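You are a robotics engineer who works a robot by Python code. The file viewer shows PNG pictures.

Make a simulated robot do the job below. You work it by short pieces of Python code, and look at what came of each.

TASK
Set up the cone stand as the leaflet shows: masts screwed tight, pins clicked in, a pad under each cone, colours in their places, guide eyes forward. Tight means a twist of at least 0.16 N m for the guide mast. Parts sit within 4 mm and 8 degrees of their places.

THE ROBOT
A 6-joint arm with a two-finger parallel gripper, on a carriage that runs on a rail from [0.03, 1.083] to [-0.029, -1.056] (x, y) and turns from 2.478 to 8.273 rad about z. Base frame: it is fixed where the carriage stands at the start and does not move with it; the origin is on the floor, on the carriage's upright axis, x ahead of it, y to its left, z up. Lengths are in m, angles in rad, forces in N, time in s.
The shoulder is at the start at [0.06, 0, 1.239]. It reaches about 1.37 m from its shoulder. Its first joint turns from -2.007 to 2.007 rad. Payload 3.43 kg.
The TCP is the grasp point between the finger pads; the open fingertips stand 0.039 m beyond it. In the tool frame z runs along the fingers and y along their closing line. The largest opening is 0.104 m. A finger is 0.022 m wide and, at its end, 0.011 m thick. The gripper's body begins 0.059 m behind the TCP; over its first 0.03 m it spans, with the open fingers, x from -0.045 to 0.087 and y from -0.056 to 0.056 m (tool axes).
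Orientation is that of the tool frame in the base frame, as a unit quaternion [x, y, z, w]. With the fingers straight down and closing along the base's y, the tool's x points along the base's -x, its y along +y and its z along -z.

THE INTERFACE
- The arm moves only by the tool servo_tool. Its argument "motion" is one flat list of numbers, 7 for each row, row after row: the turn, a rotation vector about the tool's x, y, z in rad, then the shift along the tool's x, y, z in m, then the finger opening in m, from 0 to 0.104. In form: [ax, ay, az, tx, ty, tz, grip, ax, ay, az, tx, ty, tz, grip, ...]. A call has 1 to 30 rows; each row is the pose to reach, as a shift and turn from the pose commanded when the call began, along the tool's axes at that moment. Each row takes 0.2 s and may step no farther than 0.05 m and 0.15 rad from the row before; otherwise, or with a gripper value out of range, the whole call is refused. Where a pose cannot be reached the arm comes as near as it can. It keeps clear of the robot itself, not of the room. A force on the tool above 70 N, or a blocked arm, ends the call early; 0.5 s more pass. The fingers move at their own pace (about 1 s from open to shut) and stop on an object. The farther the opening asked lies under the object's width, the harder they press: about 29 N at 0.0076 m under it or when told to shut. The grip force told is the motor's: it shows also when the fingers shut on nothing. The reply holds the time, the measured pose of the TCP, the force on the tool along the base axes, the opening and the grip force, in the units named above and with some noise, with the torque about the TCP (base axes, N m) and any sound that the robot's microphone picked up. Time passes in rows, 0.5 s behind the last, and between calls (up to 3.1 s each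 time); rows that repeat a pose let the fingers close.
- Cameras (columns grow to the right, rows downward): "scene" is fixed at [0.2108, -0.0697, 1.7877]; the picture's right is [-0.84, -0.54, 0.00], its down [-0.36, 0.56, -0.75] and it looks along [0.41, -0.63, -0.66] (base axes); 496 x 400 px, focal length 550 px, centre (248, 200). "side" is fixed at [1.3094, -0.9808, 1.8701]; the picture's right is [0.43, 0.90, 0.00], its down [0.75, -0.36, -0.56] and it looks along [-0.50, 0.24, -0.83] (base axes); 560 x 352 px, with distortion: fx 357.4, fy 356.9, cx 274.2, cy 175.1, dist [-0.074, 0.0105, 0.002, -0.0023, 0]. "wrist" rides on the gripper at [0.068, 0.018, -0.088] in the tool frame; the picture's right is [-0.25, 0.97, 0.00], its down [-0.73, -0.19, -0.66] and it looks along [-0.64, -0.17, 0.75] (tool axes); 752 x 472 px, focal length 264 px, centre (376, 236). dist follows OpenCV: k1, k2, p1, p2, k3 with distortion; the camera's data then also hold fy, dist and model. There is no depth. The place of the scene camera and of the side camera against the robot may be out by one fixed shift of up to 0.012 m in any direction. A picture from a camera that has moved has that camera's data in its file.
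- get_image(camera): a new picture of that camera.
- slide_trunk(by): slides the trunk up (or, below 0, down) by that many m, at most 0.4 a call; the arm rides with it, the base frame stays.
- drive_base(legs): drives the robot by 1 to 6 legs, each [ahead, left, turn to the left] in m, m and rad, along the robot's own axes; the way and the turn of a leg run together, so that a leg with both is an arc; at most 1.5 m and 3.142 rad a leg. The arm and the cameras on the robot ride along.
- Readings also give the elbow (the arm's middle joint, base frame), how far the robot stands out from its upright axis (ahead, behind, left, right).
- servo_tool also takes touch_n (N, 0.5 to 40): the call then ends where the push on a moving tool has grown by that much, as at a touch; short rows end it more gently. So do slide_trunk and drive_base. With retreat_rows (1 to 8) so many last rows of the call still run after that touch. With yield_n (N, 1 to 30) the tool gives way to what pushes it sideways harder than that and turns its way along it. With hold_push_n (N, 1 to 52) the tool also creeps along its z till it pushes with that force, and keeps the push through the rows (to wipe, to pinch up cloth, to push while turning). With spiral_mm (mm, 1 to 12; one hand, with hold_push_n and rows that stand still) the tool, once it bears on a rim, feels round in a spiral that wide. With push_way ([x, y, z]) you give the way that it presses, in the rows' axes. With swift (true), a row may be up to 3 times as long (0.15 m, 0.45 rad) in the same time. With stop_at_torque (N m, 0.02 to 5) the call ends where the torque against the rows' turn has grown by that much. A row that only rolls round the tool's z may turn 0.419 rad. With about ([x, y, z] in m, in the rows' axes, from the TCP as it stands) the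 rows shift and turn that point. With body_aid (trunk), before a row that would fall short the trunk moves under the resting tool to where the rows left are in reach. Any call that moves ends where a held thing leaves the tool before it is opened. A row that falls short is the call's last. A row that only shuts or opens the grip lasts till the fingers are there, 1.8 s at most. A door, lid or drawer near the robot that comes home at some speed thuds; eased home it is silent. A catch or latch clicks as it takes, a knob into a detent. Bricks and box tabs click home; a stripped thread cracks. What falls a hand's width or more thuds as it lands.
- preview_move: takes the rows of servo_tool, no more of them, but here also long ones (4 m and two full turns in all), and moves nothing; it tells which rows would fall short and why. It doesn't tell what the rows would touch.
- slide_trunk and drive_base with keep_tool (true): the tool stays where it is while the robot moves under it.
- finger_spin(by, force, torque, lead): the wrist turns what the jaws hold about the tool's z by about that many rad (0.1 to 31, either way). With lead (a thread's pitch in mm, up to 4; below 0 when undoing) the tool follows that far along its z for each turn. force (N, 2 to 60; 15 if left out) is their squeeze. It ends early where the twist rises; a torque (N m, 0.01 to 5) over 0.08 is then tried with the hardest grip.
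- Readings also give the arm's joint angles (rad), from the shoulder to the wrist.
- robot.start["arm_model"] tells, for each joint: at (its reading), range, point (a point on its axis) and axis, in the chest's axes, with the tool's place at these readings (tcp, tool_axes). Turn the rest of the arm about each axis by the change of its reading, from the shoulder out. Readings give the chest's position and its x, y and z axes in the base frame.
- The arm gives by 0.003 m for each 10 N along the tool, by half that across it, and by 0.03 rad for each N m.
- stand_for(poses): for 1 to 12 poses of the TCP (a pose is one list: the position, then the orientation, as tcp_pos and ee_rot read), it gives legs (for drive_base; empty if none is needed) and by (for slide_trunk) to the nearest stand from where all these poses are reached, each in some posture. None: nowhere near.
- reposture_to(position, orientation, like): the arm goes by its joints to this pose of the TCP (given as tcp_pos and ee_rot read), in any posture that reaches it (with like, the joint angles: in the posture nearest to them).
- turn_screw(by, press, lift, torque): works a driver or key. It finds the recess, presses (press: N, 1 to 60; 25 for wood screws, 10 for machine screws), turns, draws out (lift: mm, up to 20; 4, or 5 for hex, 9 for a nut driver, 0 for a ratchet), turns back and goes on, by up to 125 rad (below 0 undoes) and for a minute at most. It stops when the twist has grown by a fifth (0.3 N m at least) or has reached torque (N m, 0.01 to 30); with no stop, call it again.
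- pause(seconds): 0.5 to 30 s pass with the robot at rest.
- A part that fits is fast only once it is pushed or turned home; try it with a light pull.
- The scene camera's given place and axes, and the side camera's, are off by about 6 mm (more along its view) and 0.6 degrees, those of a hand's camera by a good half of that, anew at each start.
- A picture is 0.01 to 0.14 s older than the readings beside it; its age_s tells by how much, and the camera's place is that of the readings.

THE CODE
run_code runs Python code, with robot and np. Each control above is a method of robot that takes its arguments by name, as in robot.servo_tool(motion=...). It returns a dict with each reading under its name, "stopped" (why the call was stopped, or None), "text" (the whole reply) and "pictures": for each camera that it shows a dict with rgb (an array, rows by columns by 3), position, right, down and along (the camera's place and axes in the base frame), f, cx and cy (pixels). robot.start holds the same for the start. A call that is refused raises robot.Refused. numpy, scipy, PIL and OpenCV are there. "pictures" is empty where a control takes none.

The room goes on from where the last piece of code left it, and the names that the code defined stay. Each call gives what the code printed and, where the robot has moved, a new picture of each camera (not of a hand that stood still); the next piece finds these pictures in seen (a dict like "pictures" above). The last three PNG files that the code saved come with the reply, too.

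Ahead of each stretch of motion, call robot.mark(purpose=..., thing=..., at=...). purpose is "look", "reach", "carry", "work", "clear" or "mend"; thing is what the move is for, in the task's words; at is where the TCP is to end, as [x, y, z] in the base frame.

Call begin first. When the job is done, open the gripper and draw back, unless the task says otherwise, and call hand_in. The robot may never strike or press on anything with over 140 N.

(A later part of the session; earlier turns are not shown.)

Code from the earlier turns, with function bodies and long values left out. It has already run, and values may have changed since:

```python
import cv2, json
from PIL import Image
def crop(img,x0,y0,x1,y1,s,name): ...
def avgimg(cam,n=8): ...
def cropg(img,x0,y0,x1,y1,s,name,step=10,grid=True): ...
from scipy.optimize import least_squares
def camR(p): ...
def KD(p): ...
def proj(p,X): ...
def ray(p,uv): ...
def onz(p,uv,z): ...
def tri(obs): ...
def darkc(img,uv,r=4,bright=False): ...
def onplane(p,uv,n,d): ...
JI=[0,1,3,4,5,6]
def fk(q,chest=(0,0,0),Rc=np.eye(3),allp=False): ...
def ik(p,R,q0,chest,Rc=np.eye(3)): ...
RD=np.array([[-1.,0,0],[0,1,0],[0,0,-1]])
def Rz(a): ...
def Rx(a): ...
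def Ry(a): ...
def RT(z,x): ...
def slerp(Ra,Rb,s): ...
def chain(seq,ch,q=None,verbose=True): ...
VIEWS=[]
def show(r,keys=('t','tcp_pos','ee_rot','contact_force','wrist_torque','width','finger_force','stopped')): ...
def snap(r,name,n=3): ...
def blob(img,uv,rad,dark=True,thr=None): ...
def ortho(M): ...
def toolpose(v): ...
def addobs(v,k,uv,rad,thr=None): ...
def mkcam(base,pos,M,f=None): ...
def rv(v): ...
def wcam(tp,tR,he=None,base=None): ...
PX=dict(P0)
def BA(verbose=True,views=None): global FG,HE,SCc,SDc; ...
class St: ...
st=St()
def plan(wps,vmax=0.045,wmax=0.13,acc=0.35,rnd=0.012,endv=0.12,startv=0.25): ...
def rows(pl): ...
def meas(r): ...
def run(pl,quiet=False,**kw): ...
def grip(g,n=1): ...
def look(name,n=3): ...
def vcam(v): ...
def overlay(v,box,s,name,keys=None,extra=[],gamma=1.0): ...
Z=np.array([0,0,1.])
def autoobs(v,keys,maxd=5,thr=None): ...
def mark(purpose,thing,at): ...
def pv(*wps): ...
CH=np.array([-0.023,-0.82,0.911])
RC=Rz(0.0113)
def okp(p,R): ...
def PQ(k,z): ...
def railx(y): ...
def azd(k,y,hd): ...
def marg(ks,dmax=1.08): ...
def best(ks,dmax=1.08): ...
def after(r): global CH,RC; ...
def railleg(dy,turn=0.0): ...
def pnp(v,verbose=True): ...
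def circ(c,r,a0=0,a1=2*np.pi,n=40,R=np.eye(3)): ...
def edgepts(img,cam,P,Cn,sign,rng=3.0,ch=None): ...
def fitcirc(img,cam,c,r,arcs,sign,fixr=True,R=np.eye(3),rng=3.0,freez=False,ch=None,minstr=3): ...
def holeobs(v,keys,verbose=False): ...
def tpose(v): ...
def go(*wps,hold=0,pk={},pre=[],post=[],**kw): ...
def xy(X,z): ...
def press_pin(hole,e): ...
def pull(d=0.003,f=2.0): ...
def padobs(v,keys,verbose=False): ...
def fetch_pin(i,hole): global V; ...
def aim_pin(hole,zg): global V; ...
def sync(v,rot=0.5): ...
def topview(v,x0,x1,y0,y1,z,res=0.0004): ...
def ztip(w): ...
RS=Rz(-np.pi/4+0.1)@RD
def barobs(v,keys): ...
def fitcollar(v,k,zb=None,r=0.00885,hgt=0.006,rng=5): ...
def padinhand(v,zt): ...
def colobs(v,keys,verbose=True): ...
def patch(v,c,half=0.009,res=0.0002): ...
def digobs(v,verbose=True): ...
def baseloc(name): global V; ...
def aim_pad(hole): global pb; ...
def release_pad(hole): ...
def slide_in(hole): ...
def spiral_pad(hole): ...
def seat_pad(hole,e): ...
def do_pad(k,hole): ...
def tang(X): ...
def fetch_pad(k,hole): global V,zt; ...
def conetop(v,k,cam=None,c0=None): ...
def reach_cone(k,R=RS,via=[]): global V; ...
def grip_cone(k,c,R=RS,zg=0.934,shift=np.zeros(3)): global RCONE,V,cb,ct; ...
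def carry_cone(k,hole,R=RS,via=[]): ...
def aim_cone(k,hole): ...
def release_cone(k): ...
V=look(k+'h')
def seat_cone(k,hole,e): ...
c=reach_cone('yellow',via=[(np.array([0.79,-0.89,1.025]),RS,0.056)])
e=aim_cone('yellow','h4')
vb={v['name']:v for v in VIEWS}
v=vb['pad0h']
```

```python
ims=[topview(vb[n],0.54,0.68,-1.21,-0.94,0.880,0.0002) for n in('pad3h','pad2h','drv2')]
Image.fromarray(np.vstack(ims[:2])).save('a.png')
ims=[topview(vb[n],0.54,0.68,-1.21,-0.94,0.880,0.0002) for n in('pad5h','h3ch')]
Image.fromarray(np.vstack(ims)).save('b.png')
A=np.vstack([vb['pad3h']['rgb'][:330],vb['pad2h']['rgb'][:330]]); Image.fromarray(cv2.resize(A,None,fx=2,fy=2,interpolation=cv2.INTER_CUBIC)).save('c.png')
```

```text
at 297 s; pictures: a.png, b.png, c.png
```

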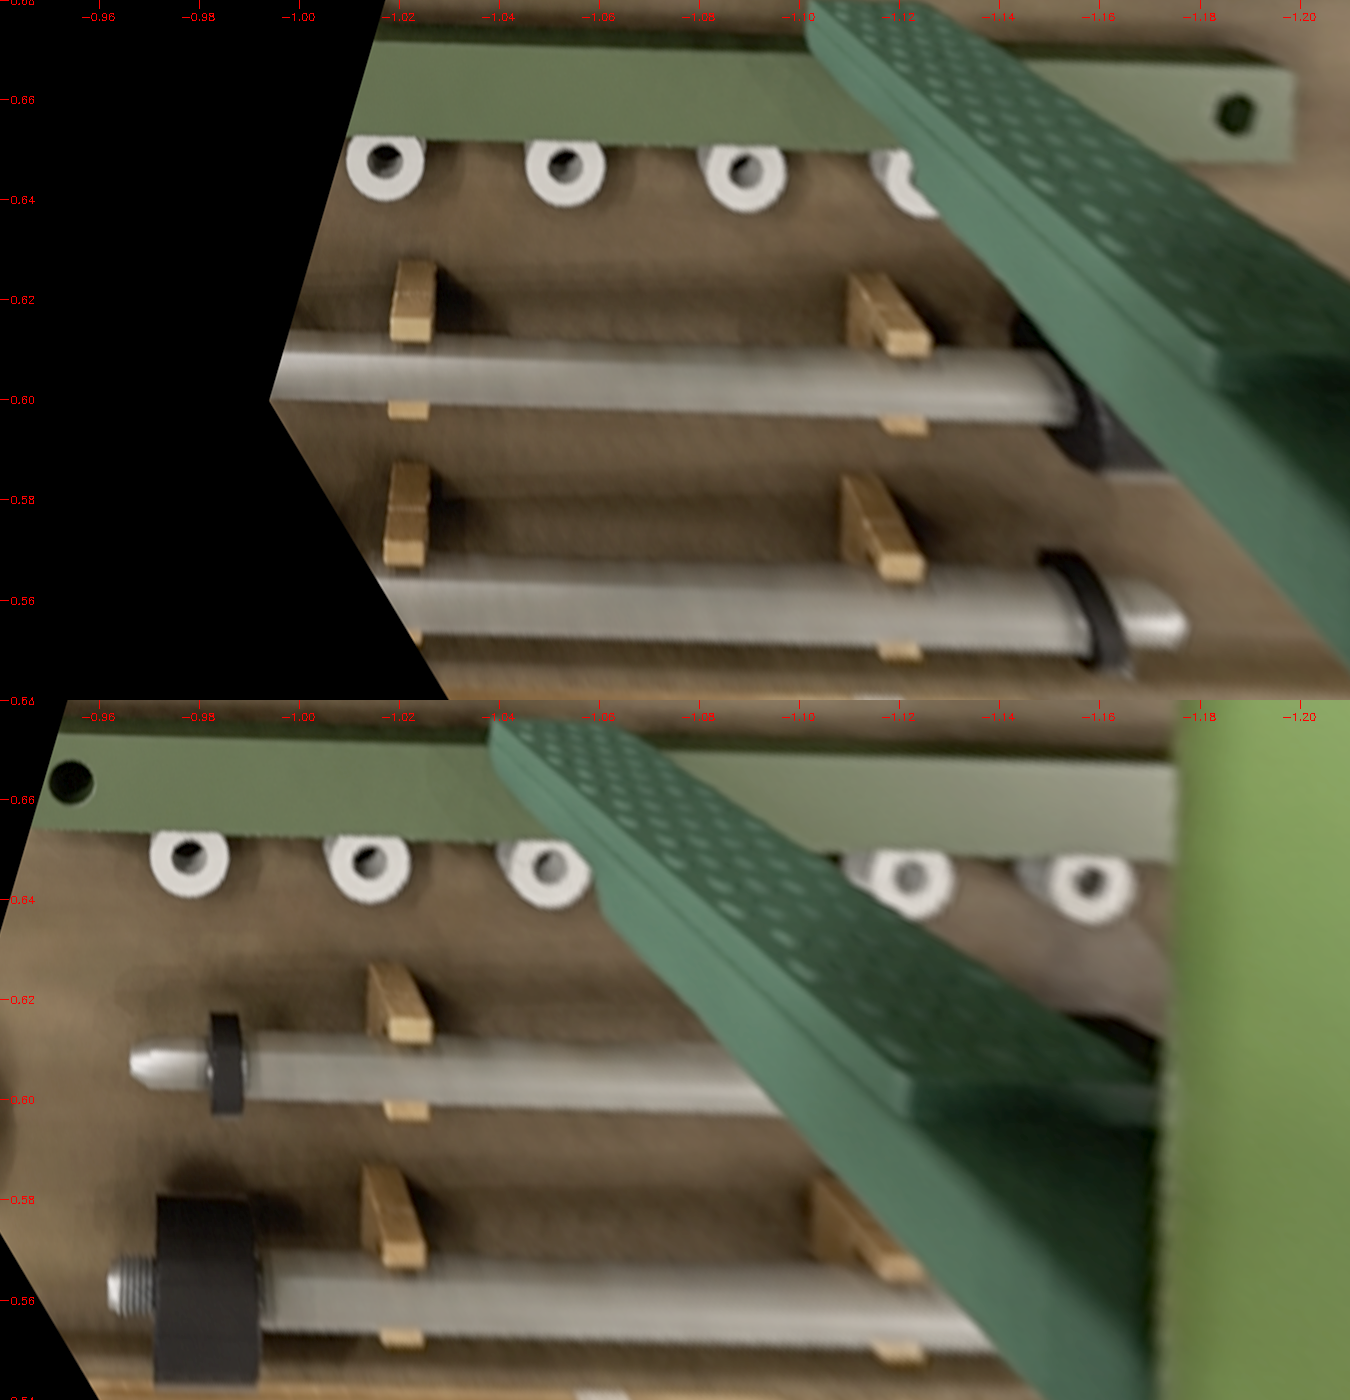

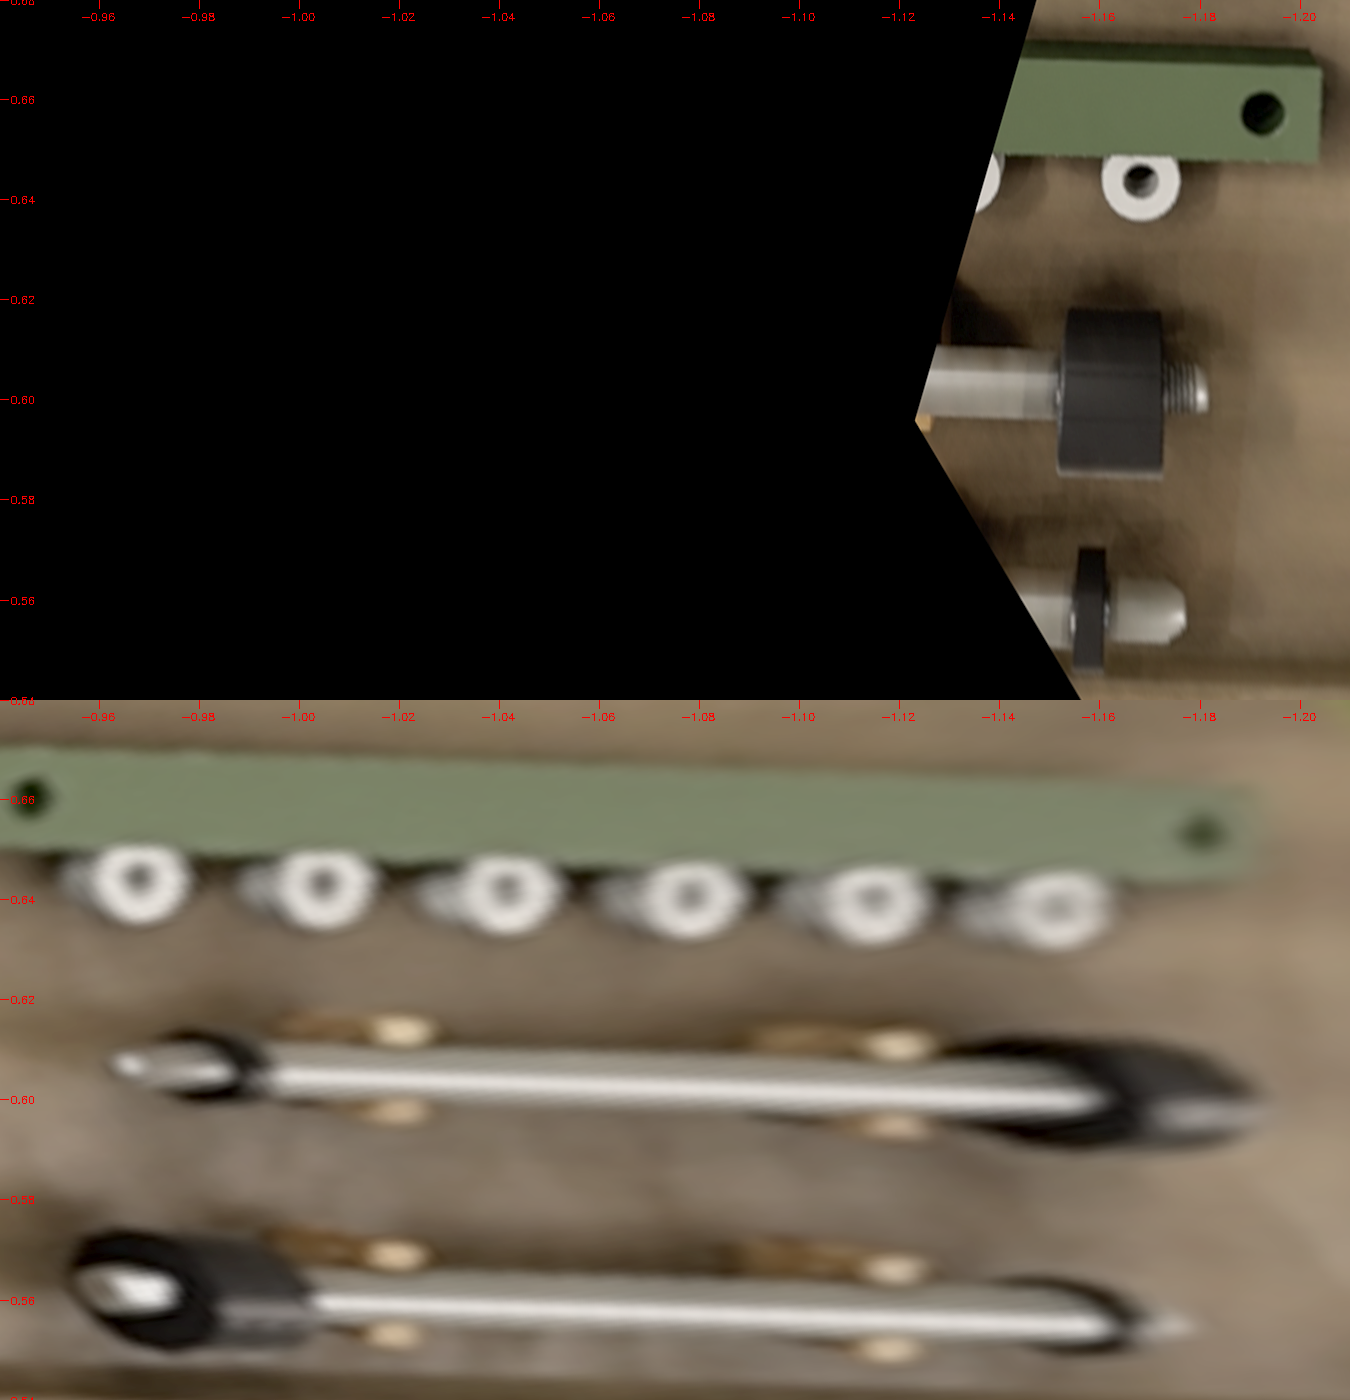

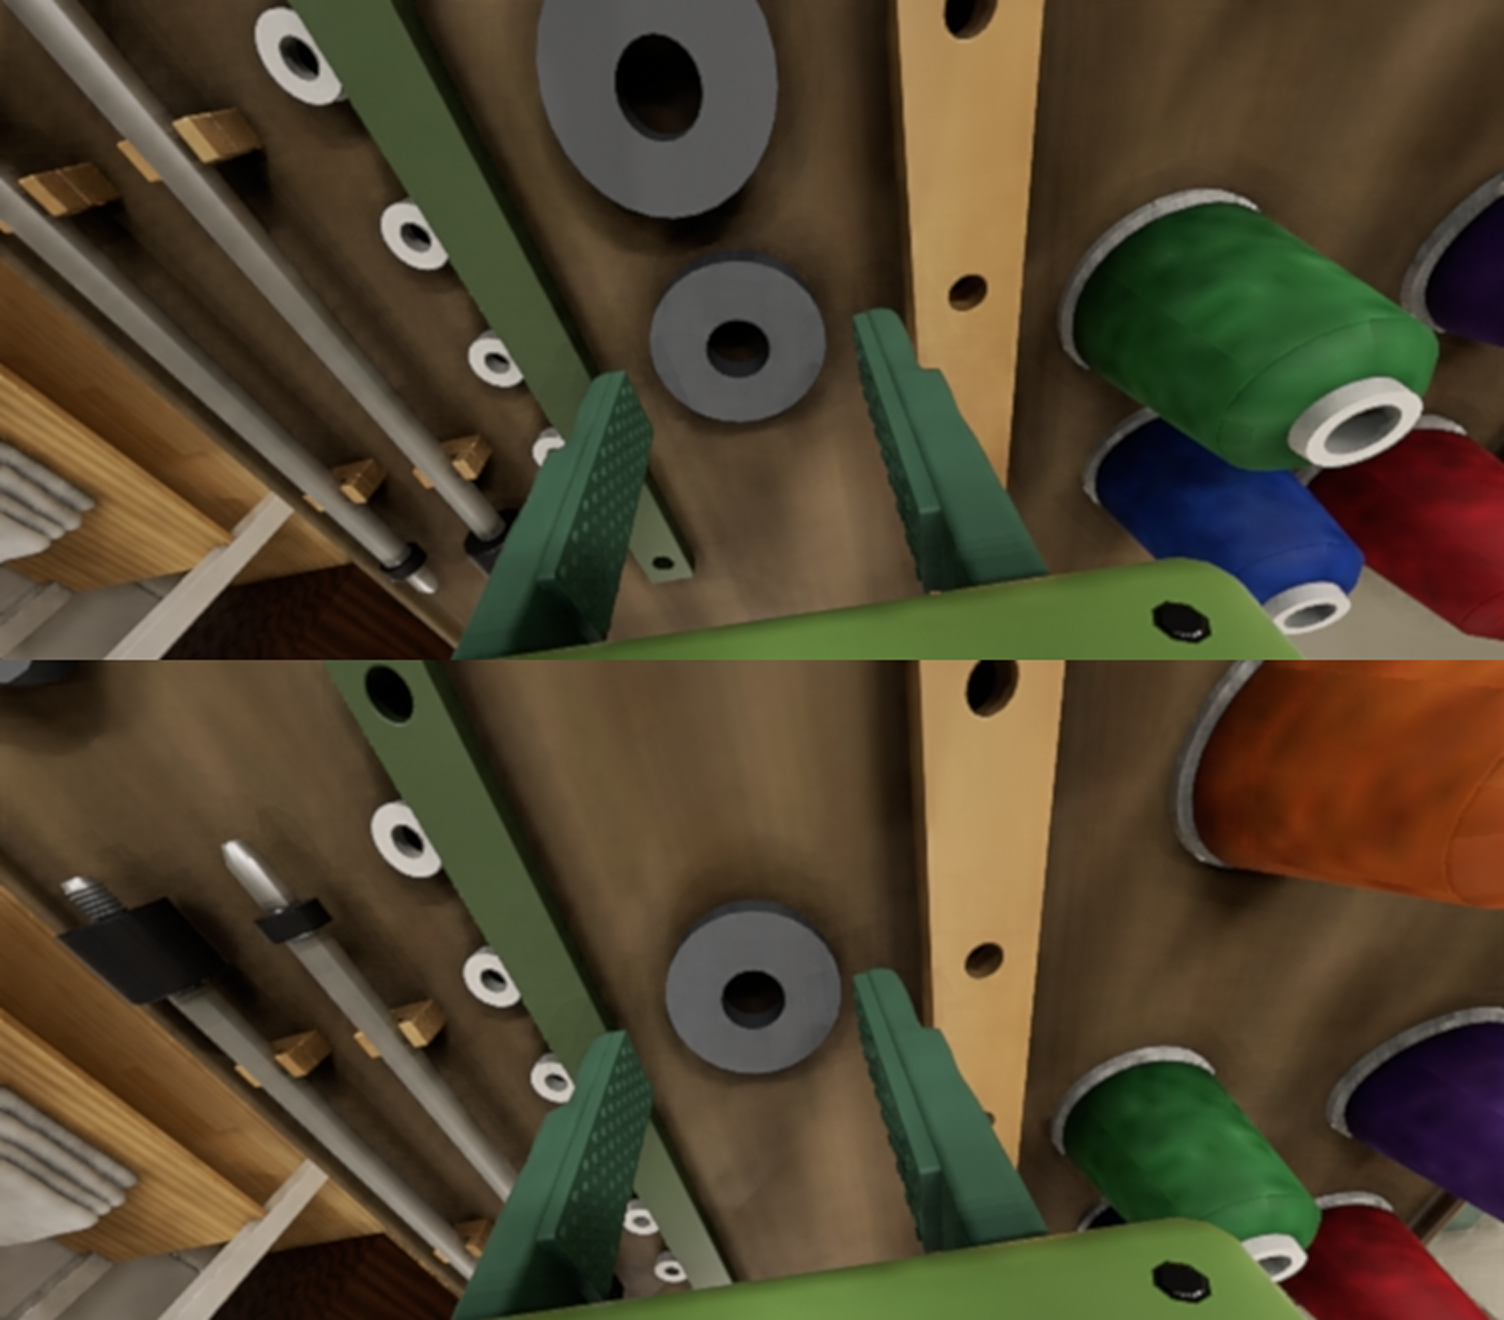

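```python
MA=np.array([[0.6020,-1.1817,0.880],[0.6070,-0.9662,0.880]]); MB=np.array([[0.5618,-0.9618,0.880],[0.5558,-1.1775,0.880]])
AL=np.radians(41); SG=0.104; ZGP=ztip(0.011)-0.005
UT=np.array([np.sin(AL),0,np.cos(AL)])      # toward the stud, tool axes
def pickpose(M):
    u=(M[1]-M[0]); u/=np.linalg.norm(u); G=M[0]+SG*u
    z=-u*np.cos(AL)-Z*np.sin(AL); x=-u*np.sin(AL)+Z*np.cos(AL); R=RT(z,x)
    return G-R@np.array([0,0,ZGP]),R,G
def uppose(stud,yaw,sin=None):
    R=Rz(yaw)@RD@Ry(-AL); s=np.array([0,0,ZGP])+SG*UT if sin is None else sin
    return stud-R@s,R
pA,RA,GA=pickpose(MA); print(pA,RA@UT,uppose(PX['mR'],1.57)[1]@UT)
q0=np.array(st.r['joint angles'])
def chain(seq,ch,Rc,q):
    prev=None
    for nm,p,R in seq:
        p=np.array(p,float); mn=9; okk=True; mx=0; a1=0
        if prev is None: q,e,ok=ik(p,R,q,ch,Rc)
        else:
            for s in np.linspace(0,1,9)[1:]:
                qn,e,ok=ik(prev[0]+(p-prev[0])*s,slerp(prev[1],R,s),q,ch,Rc); mx=max(mx,np.abs(qn-q).max()); q=qn; mn=min(mn,abs(q[5])); okk&=ok and e<1e-3
        prev=(p,R); print(f'{nm:8s}',q[JI].round(2),'min|j6|',round(mn,2),'maxstep',round(mx,2),okk)
for zc in (1.007,0.85,0.75):
    print(zc)
    chain([('now',xy(st.p,1.02),RS),('pick',pA,RA),('lift',pA+0.1*Z,RA)]+[('up%d'%d,*uppose(PX['mR'],np.radians(d))) for d in(110,80,50,20,-10,-40,-70)]+[('top',PX['mR']+0.2*Z,Rz(-1.2)@RD)],xy(CH,zc),RC,q0)
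```

```text
[ 0.6047 -1.0651  0.891 ] [-0.0232 -0.9997  0.    ] [-0. -0. -1.]
1.007
now      [0.42 0.41 2.26 0.   0.48 0.61] min|j6| 9 maxstep 0 True
pick     [ 0.98  0.79  2.05 -1.92  0.72 -0.37] min|j6| 0.58 maxstep 0.31 True
lift     [ 0.98  0.66  2.03 -1.73  0.68 -0.61] min|j6| 0.68 maxstep 0.03 True
up110    [ 0.8   0.77  1.63  0.49  1.33 -2.64] min|j6| 0.51 maxstep 0.46 True
up80     [ 0.85  0.71  1.8   0.79  1.07 -2.45] min|j6| 1.07 maxstep 0.04 True
up50     [ 0.86  0.63  1.99  1.18  0.77 -2.37] min|j6| 0.77 maxstep 0.06 True
up20     [ 0.8   0.58  2.15  1.8   0.51 -2.49] min|j6| 0.51 maxstep 0.1 True
up-10    [ 0.69  0.55  2.23  2.82  0.36 -2.97] min|j6| 0.36 maxstep 0.15 True
up-40    [ 0.56  0.56  2.2   4.01  0.41 -3.59] min|j6| 0.35 maxstep 0.16 False
up-70    [ 0.48  0.6   2.08  4.83  0.63 -3.88] min|j6| 0.43 maxstep 0.13 False
top      [ 0.66  0.54  1.79  6.28  0.81 -5.39] min|j6| 0.52 maxstep 0.24 False
0.85
now      [ 0.42  0.22  2.09 -0.    0.83  0.61] min|j6| 9 maxstep 0 True
pick     [ 0.98  0.59  2.   -1.61  0.67 -0.77] min|j6| 0.67 maxstep 0.3 True
lift     [ 0.98  0.48  1.93 -1.38  0.68 -1.06] min|j6| 0.67 maxstep 0.04 True
up110    [ 0.8   0.64  1.52  0.48  1.54 -2.52] min|j6| 0.66 maxstep 0.38 True
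up80     [ 0.85  0.56  1.69  0.71  1.26 -2.25] min|j6| 1.26 maxstep 0.04 True
up50     [ 0.86  0.47  1.87  0.96  0.91 -2.04] min|j6| 0.91 maxstep 0.05 True
up20     [ 0.8   0.39  2.03  1.24  0.52 -1.86] min|j6| 0.52 maxstep 0.05 True
up-10    [ 0.69  0.35  2.1   1.71  0.11 -1.84] min|j6| 0.11 maxstep 0.11 True
up-40    [ 0.56  0.36  2.08  4.86  0.31 -4.49] min|j6| 0.02 maxstep 1.28 False
up-70    [ 0.48  0.42  1.96  5.19  0.71 -4.34] min|j6| 0.36 maxstep 0.05 False
top      [ 0.66  0.42  1.61  6.28  1.11 -5.39] min|j6| 0.7 maxstep 0.18 False
0.75
now      [ 0.42  0.15  1.95 -0.    1.04  0.61] min|j6| 9 maxstep 0 True
pick     [ 0.98  0.48  1.93 -1.38  0.68 -1.06] min|j6| 0.68 maxstep 0.3 True
lift     [ 0.98  0.39  1.82 -1.16  0.74 -1.34] min|j6| 0.69 maxstep 0.04 True
up110    [ 0.8   0.58  1.4   0.48  1.7  -2.44] min|j6| 0.78 maxstep 0.34 True
up80     [ 0.85  0.49  1.58  0.68  1.4  -2.13] min|j6| 1.4 maxstep 0.04 True
up50     [ 0.86  0.39  1.76  0.85  1.03 -1.85] min|j6| 1.03 maxstep 0.05 True
up20     [ 0.8   0.3   1.91  0.95  0.62 -1.52] min|j6| 0.62 maxstep 0.05 True
up-10    [ 0.69  0.25  1.98  0.52  0.22 -0.63] min|j6| 0.22 maxstep 0.22 True
up-40    [ 0.56  0.27  1.96 -0.9   0.4   1.23] min|j6| 0.19 maxstep 0.33 True
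up-70    [ 0.48  0.34  1.85 -0.92  0.82  1.7 ] min|j6| 0.45 maxstep 0.09 True
top      [ 0.66  0.39  1.45 -0.    1.3   0.89] min|j6| 0.84 maxstep 0.16 True
at 297 s; pictures: none, as the robot has not moved
```

```python
chain([('now',xy(st.p,1.02),RS),('pick',pA,RA),('lift',pA+0.1*Z,RA)]+[('up%d'%d,*uppose(PX['mR'],np.radians(d))) for d in(115,80,50,20,5)]+[('top',PX['mR']+0.2*Z,Rz(np.radians(5))@RD)],CH,RC.T,q0)
mark('reach','first mast',pA)
hv=pA+0.032*Z
go((xy(st.p,1.03),RS,0.056),(np.array([0.607,-0.80,1.04]),slerp(RS,RA,0.5),0.04),(pA+0.085*Z,RA,0.026),(hv,RA,0.026),pk=dict(rnd=0.012))
V=look('mAh')
def mastpts(S0,u,prof=None):
    prof=prof or [(0.0,0.0025),(0.002,0.0038),(0.0095,0.0038),(0.0095,0.012),(0.0305,0.012),(0.0305,0.0055),(0.06,0.0055),(0.09,0.0055),(0.12,0.0055),(0.15,0.0055),(0.193,0.008),(0.199,0.008),(0.215,0.002)]
    a=np.cross(u,[1,0,0.01]); a/=np.linalg.norm(a); Rm=np.array([a,np.cross(u,a),u]).T
    return np.vstack([circ(S0+s*u,r,n=20,R=Rm) for s,r in prof])
uA=(MA[1]-MA[0])/np.linalg.norm(MA[1]-MA[0])
overlay(V,(150,0,550,300),4,'a.png',keys=['barB'],extra=mastpts(MA[0],uA),gamma=0.8)
```

```text
now      [-0.35  0.41  2.26  0.    0.48  0.69] min|j6| 9 maxstep 0 True
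pick     [ 0.24  0.78  2.11 -1.91  0.74 -0.32] min|j6| 0.58 maxstep 0.31 True
lift     [ 0.24  0.64  2.08 -1.72  0.7  -0.56] min|j6| 0.7 maxstep 0.03 True
up115    [ 0.05  0.77  1.65  0.47  1.33 -2.66] min|j6| 0.52 maxstep 0.45 True
up80     [ 0.1   0.69  1.85  0.83  1.03 -2.45] min|j6| 1.03 maxstep 0.05 True
up50     [ 0.11  0.62  2.03  1.24  0.74 -2.39] min|j6| 0.74 maxstep 0.06 True
up20     [ 0.05  0.56  2.18  1.91  0.49 -2.55] min|j6| 0.49 maxstep 0.1 True
up5      [-0.01  0.55  2.23  2.38  0.41 -2.76] min|j6| 0.41 maxstep 0.07 True
top      [-0.09  0.52  1.82 -0.    0.8  -0.34] min|j6| 0.2 maxstep 0.72 True
t=301.8 n=23 p=[ 0.6035 -1.0671  0.9238] err_mm=[-1.2 -2.   0.8] err_mrad=[-0.1  5.6 -2.1] F=[-0.2, 0.1, 0.6] T=[0.01, 0.02, 0.01] w=0.0268 ff=0.1 stop=None
   >> joints allow a turn about the tool's z of: [3.316, -2.618]
at 302 s; pictures: scene, wrist, side, a.png
```

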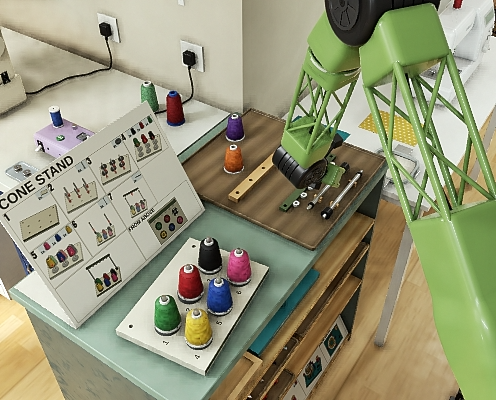

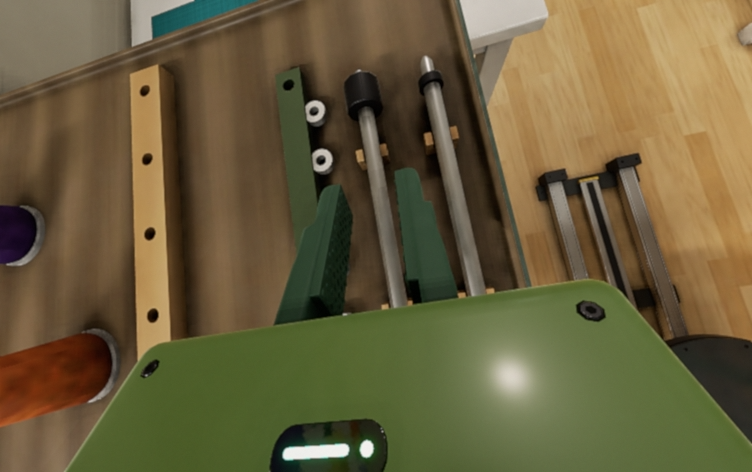

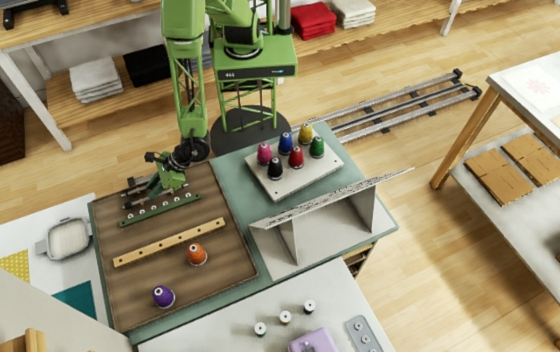

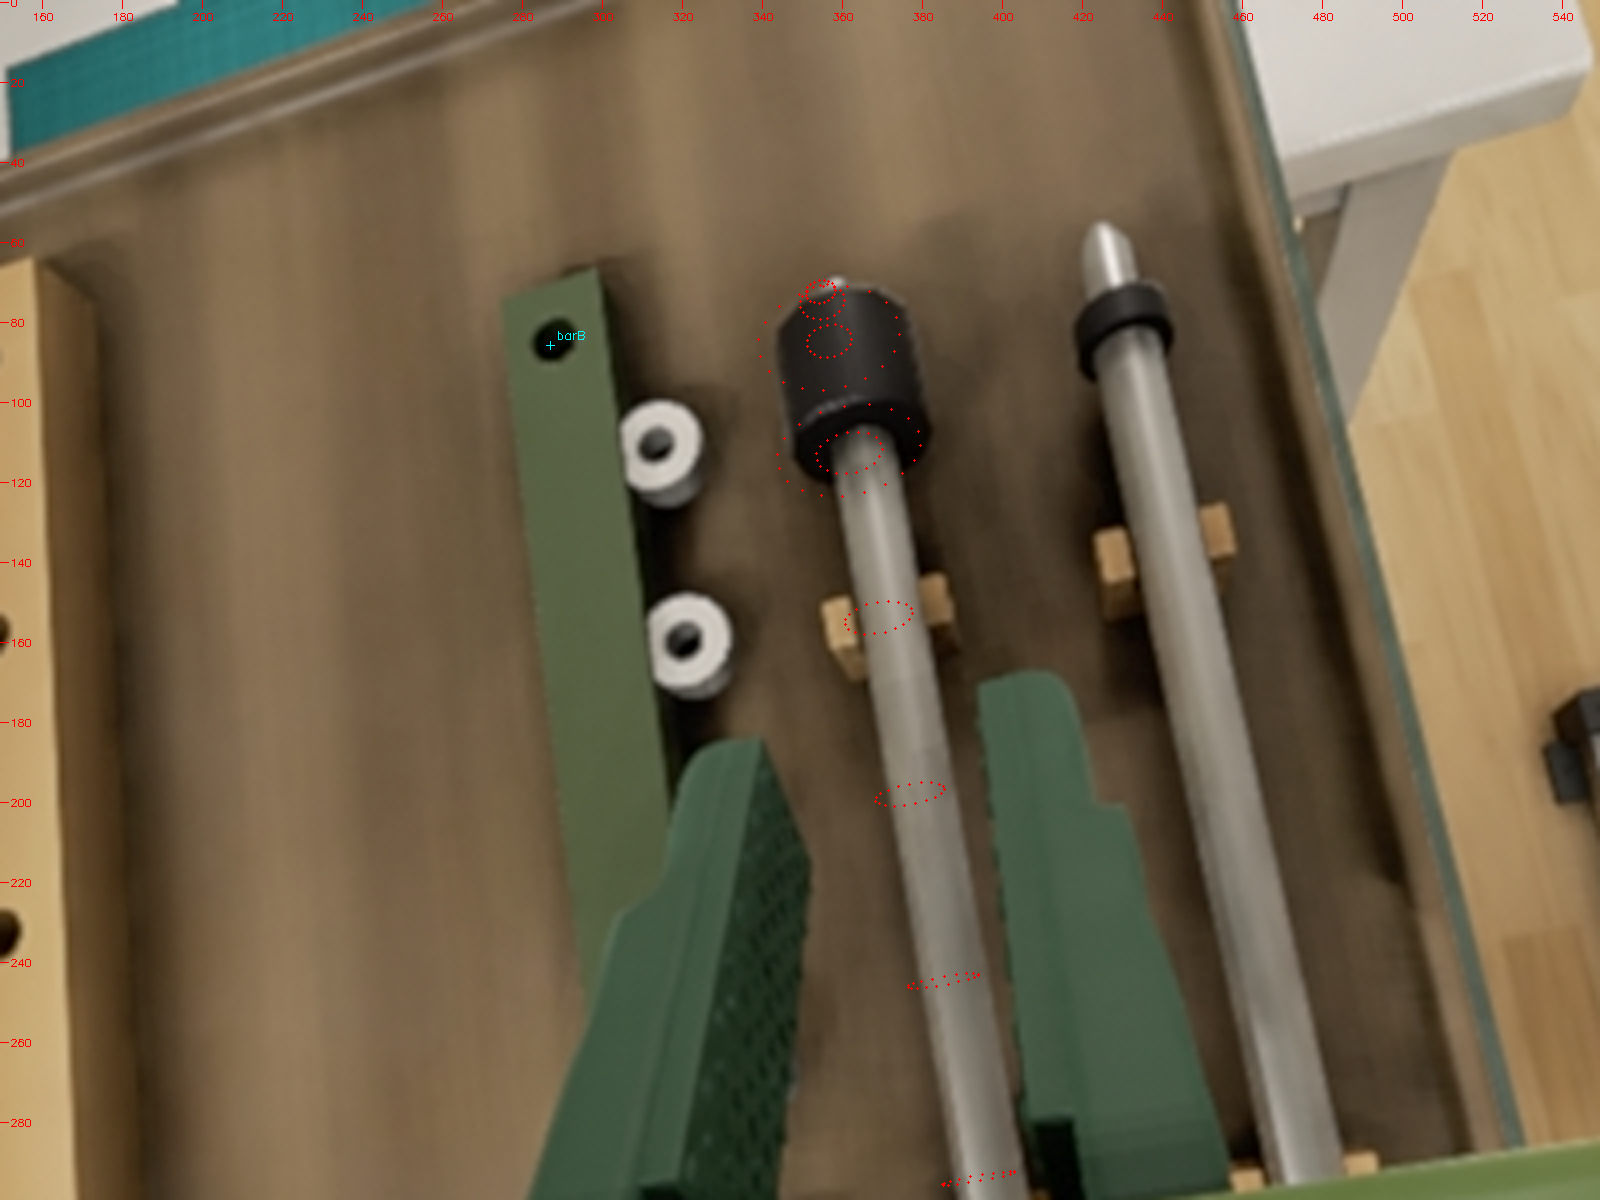

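```python
barobs(V,['barB']); pnp(V)
vb={v['name']:v for v in VIEWS}
def sil(cam,S0,u,r,ss):
    C=S0+np.outer(ss,u); w=cam['position']-S0; w=w-(w@u)*u; d=np.linalg.norm(w); w/=d; n=np.cross(u,w)
    a=r/d; return [C+r*(a*w+sg*np.sqrt(1-a*a)*n) for sg in(1,-1)],C
def fitshaft(M,r,vs,fixr=False,rng=5,prior=None):
    M=M.copy()
    u0=(M[1]-M[0])/np.linalg.norm(M[1]-M[0]); a=np.cross(u0,[1,0.013,0]); a/=np.linalg.norm(a); b=np.cross(u0,a)
    for it in range(4):
        u=(M[1]-M[0])/np.linalg.norm(M[1]-M[0]); D=[]
        for img,cam,ss in vs:
            Ps,C=sil(cam,M[0],u,r,ss)
            for j,P in enumerate(Ps):
                e,N,s_=edgepts(img,cam,P,C,0,rng if it<2 else 2); D.append((cam,ss,j,e,N,s_>2.5))
        def un(x): return M+np.array([x[0]*a+x[1]*b,x[2]*a+x[3]*b]),r+(0 if fixr else x[4])
        def f(x):
            MM,rr=un(x); u=(MM[1]-MM[0])/np.linalg.norm(MM[1]-MM[0])
            return np.concatenate([((proj(cam,sil(cam,MM[0],u,rr,ss)[0][j])-e)*N).sum(1)[w] for cam,ss,j,e,N,w in D]+[x*20]+([prior(MM)] if prior else []))
        s=least_squares(f,np.zeros(5),loss='soft_l1',f_scale=0.3,x_scale=0.001); M,r=un(s.x)
    return M,r,np.median(np.abs(s.fun))
def VS(n,a,b): return (vb[n]['rgb'],vcam(vb[n]),np.linspace(a,b,14))
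MA0=MA+np.array([-0.002,0,-0.002]); MB0=MB+np.array([-0.002,0,-0.0015])
MA2,rA,eA=fitshaft(MA0,0.0055,[VS('mAh',0.07,0.135),VS('mAh',0.036,0.05),VS('pad3h',0.075,0.15),VS('pad2h',0.10,0.15),VS('drv2',0.07,0.15)]); print(MA2,rA,eA)
MB2,rB,eB=fitshaft(MB0,0.0055,[VS('mAh',0.075,0.15),VS('mAh',0.167,0.185),VS('pad3h',0.075,0.145),VS('pad2h',0.075,0.145),VS('drv2',0.07,0.15)]); print(MB2,rB,eB)
uA=(MA2[1]-MA2[0])/np.linalg.norm(MA2[1]-MA2[0]); uB=(MB2[1]-MB2[0])/np.linalg.norm(MB2[1]-MB2[0])
overlay(V,(330,45,470,135),10,'a.png',extra=np.vstack([mastpts(MA2[0],uA),mastpts(MB2[0],uB)]),gamma=0.6)
overlay(vb['pad5g'],(0,40,130,180),8,'b.png',extra=np.vstack([mastpts(MA2[0],uA),mastpts(MB2[0],uB)]),gamma=0.6)
overlay(vb['pad2h'],(20,80,180,200),8,'c.png',extra=np.vstack([mastpts(MA2[0],uA),mastpts(MB2[0],uB)]),gamma=0.6)
```

```text
barB [-0.9 -0.8  0. ] 0.004322408469083026 0.14632942243948435 24
pnp ['barB'] [ 0.9  0.6 -0.2  0.2 -0.1  0.3] rms px 0.09
[[ 0.6004 -1.1817  0.8797]
 [ 0.6069 -0.9662  0.8783]] 0.004977194315357577 0.21125225275955534
[[ 0.5619 -0.9619  0.879 ]
 [ 0.5561 -1.1776  0.8795]] 0.004964339035559442 0.20594624950068802
at 302 s; pictures: a.png, b.png, c.png
```

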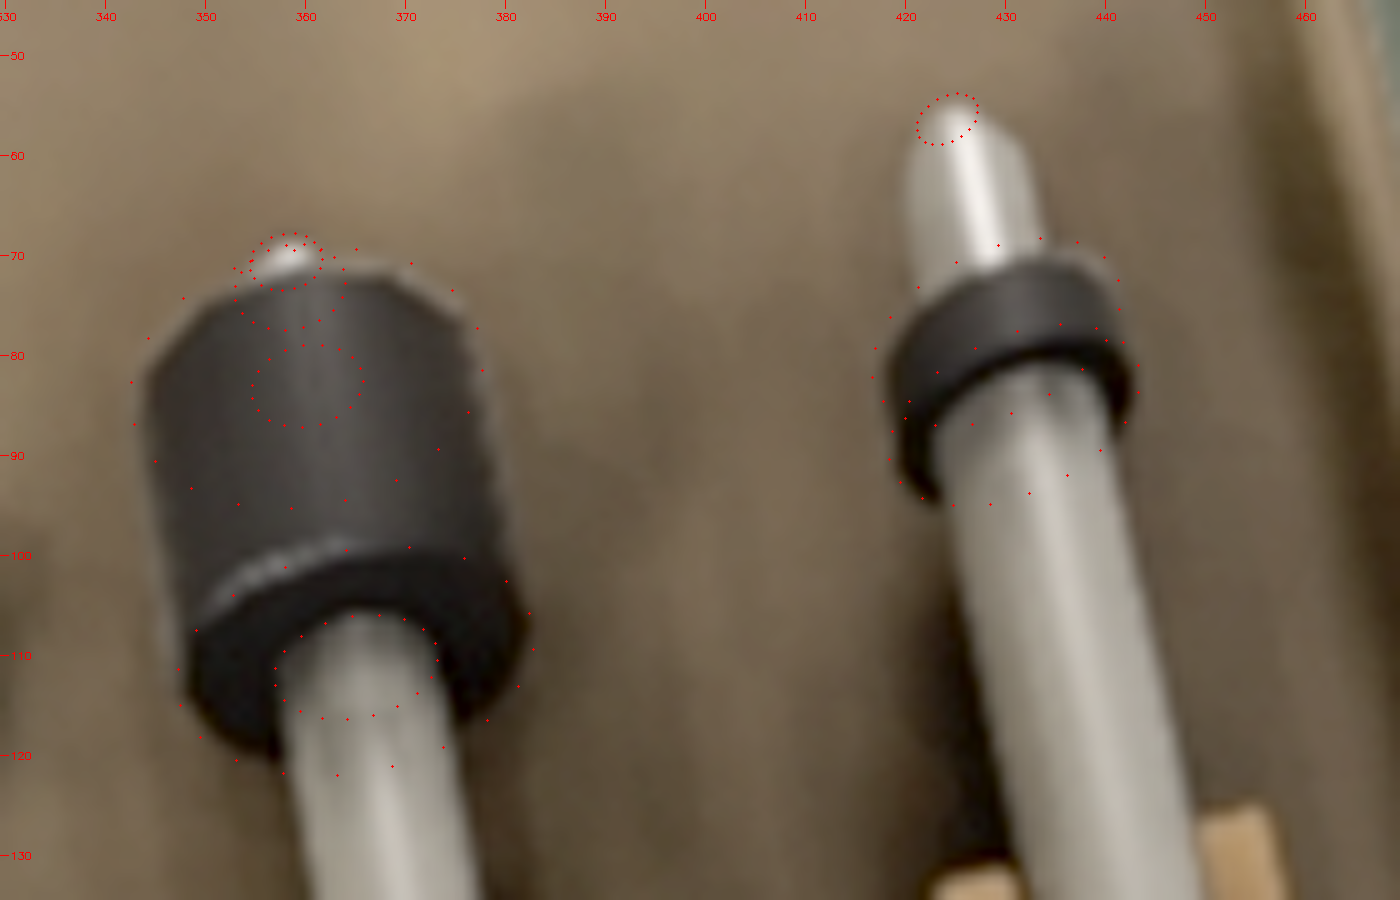

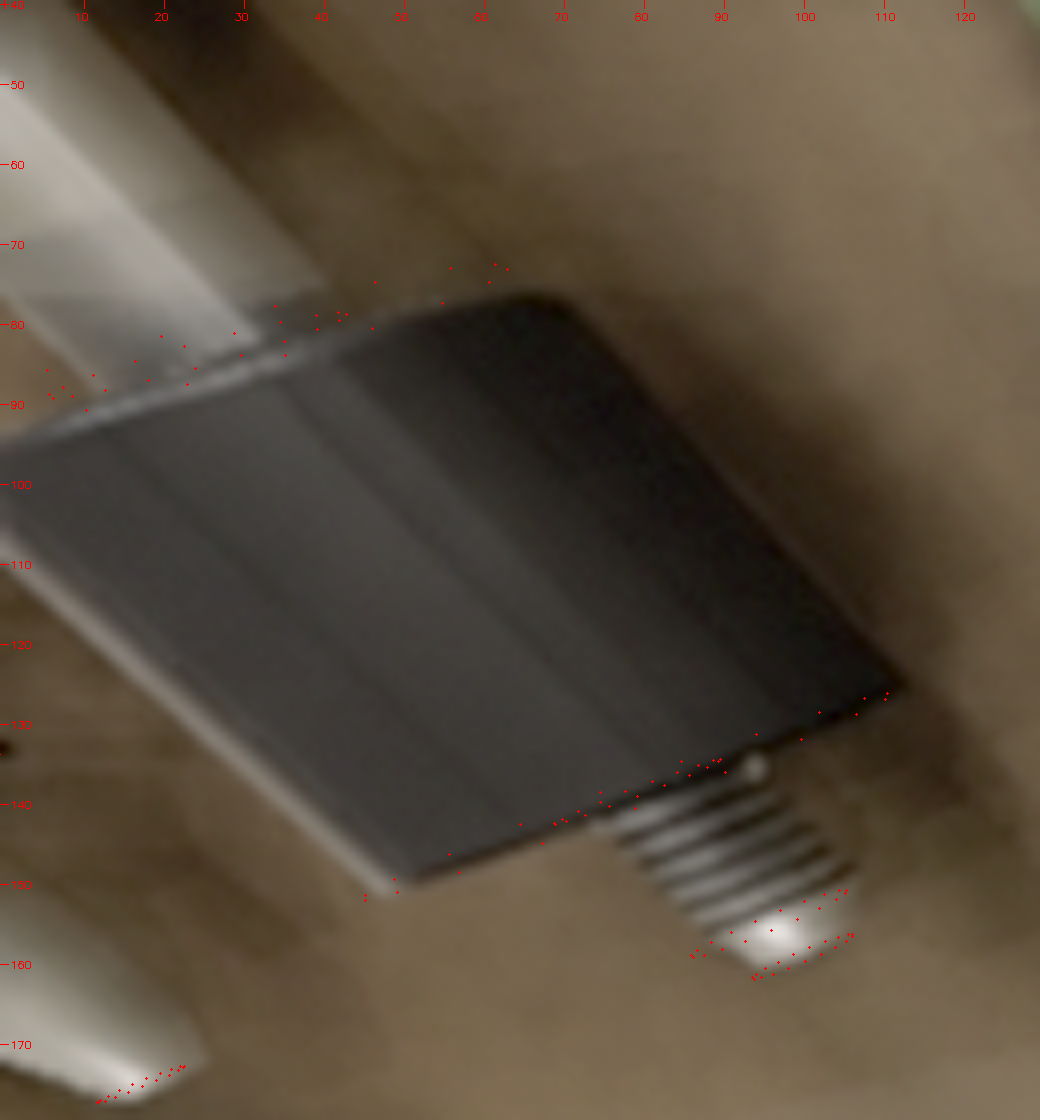

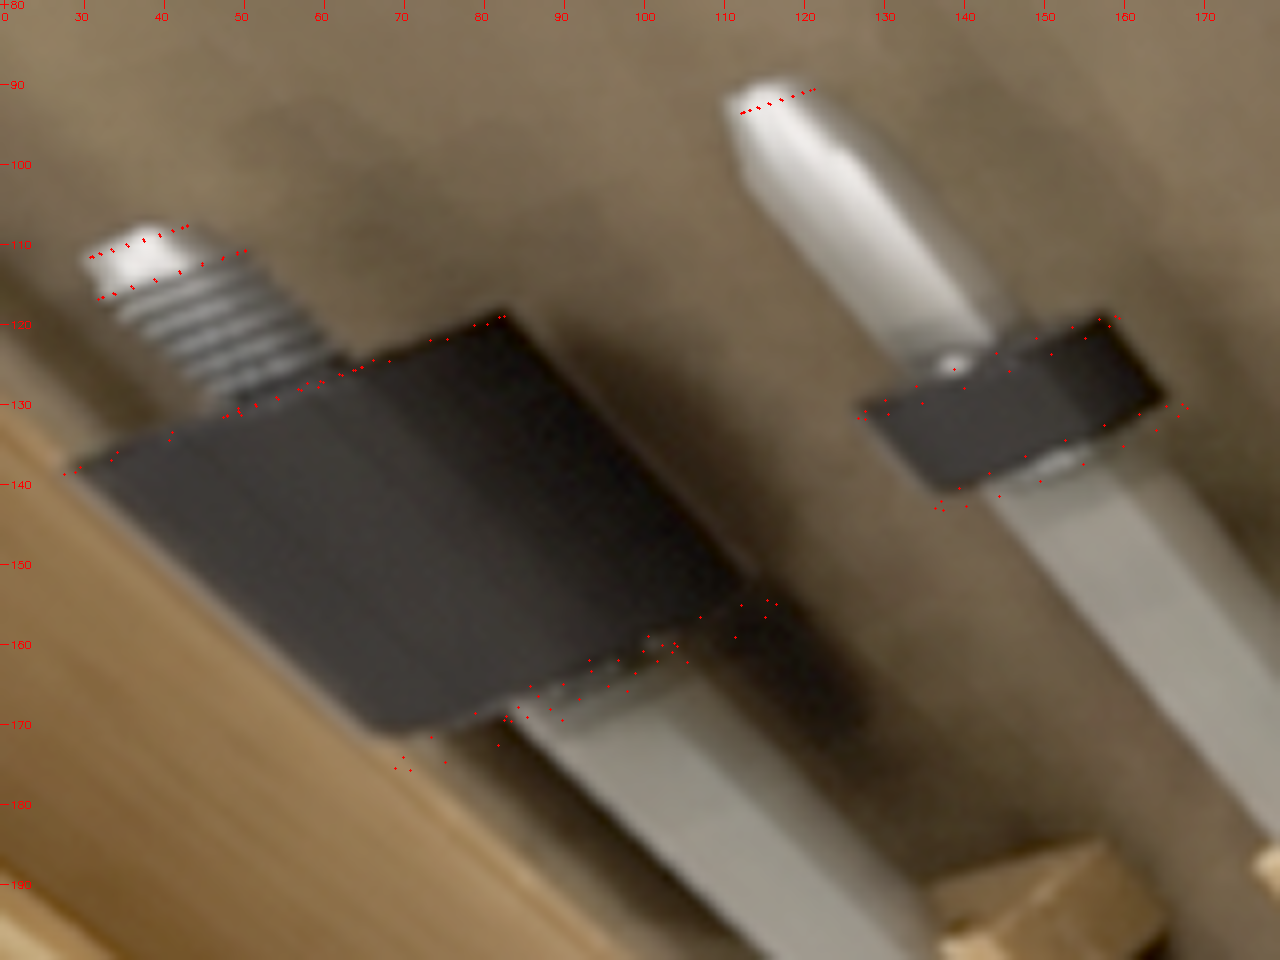

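```python
MA=np.array([[0.6006,-1.1814,0.8793],[0.6067,-0.9664,0.8793]]); MB=np.array([[0.5620,-0.9621,0.8793],[0.5560,-1.1772,0.8793]])
ZGP=ztip(0.010)-0.005
PROF=[(0.0,0.0025),(0.002,0.0038),(0.009,0.012),(0.029,0.012),(0.029,0.005),(0.06,0.005),(0.09,0.005),(0.12,0.005),(0.15,0.005),(0.194,0.0075),(0.199,0.0075),(0.215,0.002)]
pA,RA,GA=pickpose(MA); sync(V,1.0)
r=go((pA+0.016*Z,RA,0.024),(pA,RA,0.022),pk=dict(rnd=0.003,vmax=0.01),touch_n=5)
V=look('mAl'); barobs(V,['barB']); pnp(V); p,R=tpose(V); print('G in tool',R.T@(GA-p),'want',ZGP)
overlay(V,(250,0,480,300),4,'a.png',keys=['barB'],extra=mastpts(MA[0],uA,PROF),gamma=0.8)
```

```text
t=304.1 n=6 p=[ 0.6066 -1.0643  0.891 ] err_mm=[2.7 0.6 0.8] err_mrad=[-0.1 -4.9  4. ] F=[1.1, 0.5, 0.4] T=[0.0, 0.02, -0.01] w=0.022 ff=0.0 stop=stopped in row 6: the force on the tool changed by as much as was asked; the commanded pose now lies on the row's line, as far along as the tool got
   >> joints allow a turn about the tool's z of: [3.316, -2.618]
   >> stopped in row 6: the force on the tool changed by as much as was asked; the commanded pose now lies on the row's line, as far along as the tool got
barB [-0.1 -0.7  0. ] 0.004418940030298361 0.15744322914681885 24
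pnp ['barB'] [ 0.2  0.3 -0.2  0.1  0.   0.1] rms px 0.04
G in tool [0.0002 0.0029 0.0177] want 0.01661
at 304 s; pictures: scene, wrist, side, a.png
```

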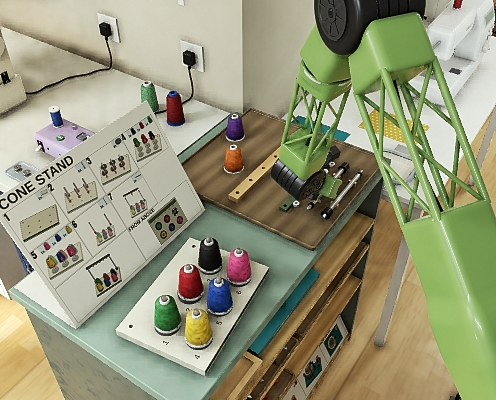

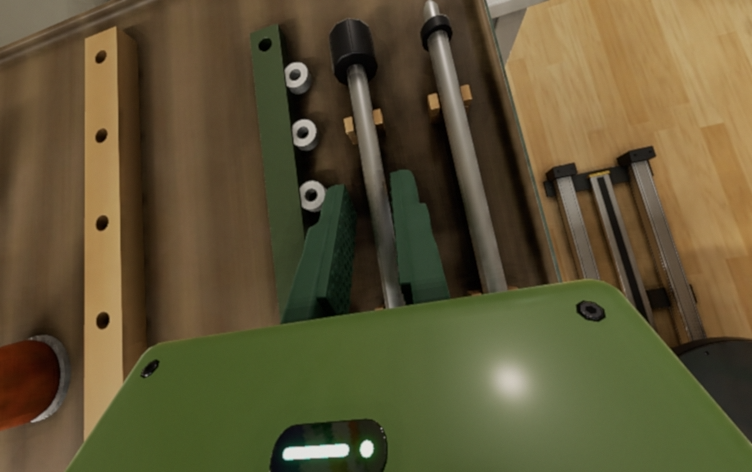

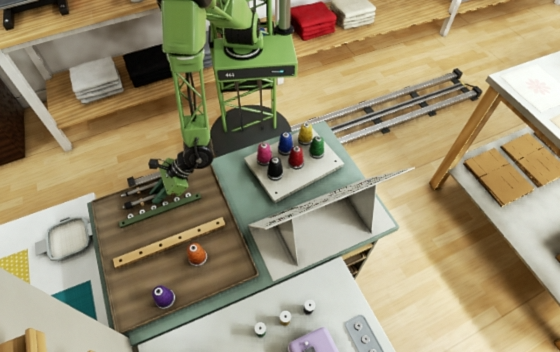

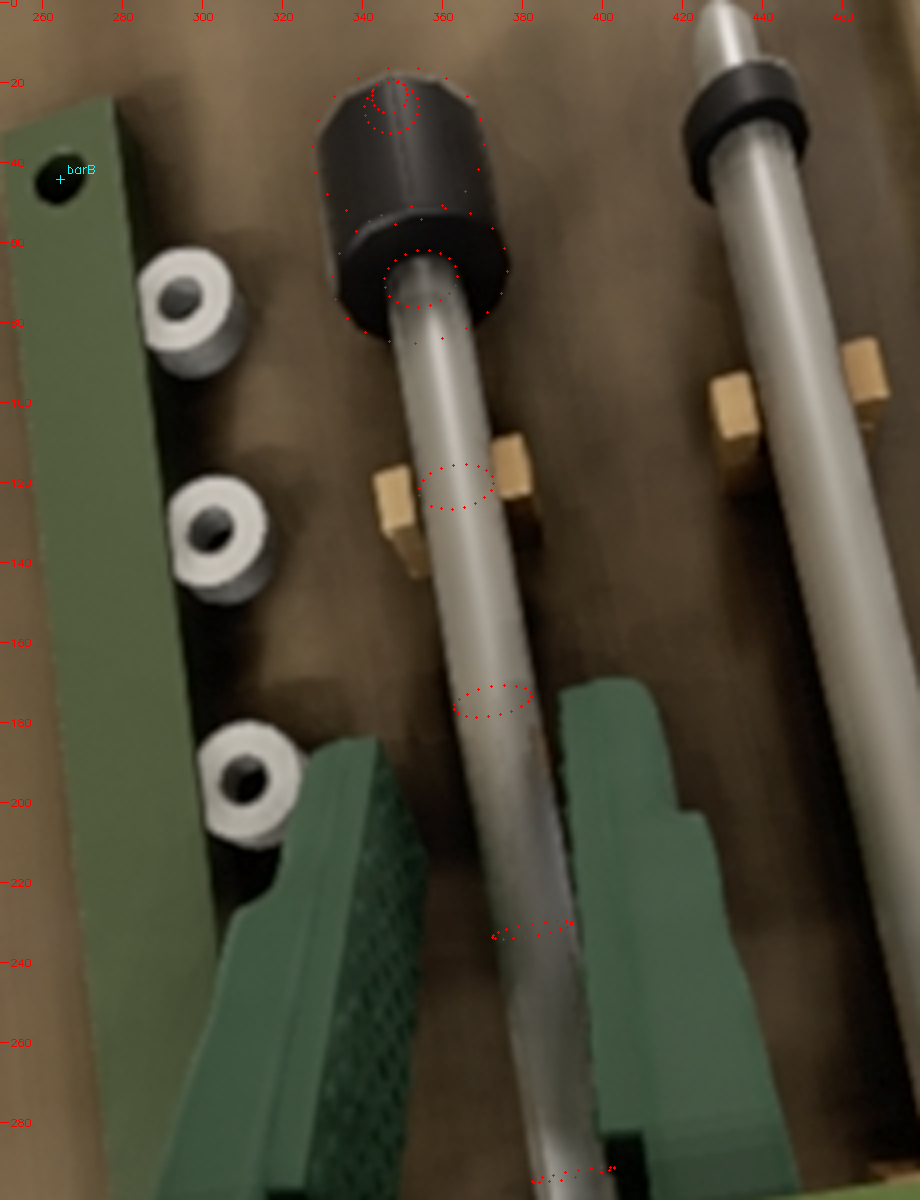

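```python
sync(V,0); d=R[:,1]*0.002
run([(st.p+d+0.0002*Z,st.R,0.018),(st.p+d+0.0002*Z,st.R,0.0)])
V=look('mAg'); barobs(V,['barB']); pnp(V); p,R=tpose(V); print('G in tool',R.T@(GA-p),'u',R.T@-uA,UT)
overlay(V,(250,0,480,300),4,'a.png',keys=['barB'],extra=mastpts(MA[0],uA,PROF),gamma=0.8)
```

```text
t=304.8 n=2 p=[ 0.6039 -1.0654  0.8902] err_mm=[-0.9 -1.4 -0.7] err_mrad=[  0.8 -11.   -0.3] F=[-0.2, 0.5, -0.1] T=[0.04, 0.01, 0.02] w=0.01 ff=28.9 stop=None
   >> joints allow a turn about the tool's z of: [3.316, -2.618]
barB [-0.5 -0.1  0. ] 0.0044199305158227386 0.18160918756851122 24
pnp ['barB'] [ 0.4  0.1  0.  -0.  -0.   0.2] rms px 0.04
G in tool [-0.0002  0.0005  0.0164] u [0.6616 0.0048 0.7498] [0.6561 0.     0.7547]
at 305 s; pictures: scene, wrist, side, a.png
```

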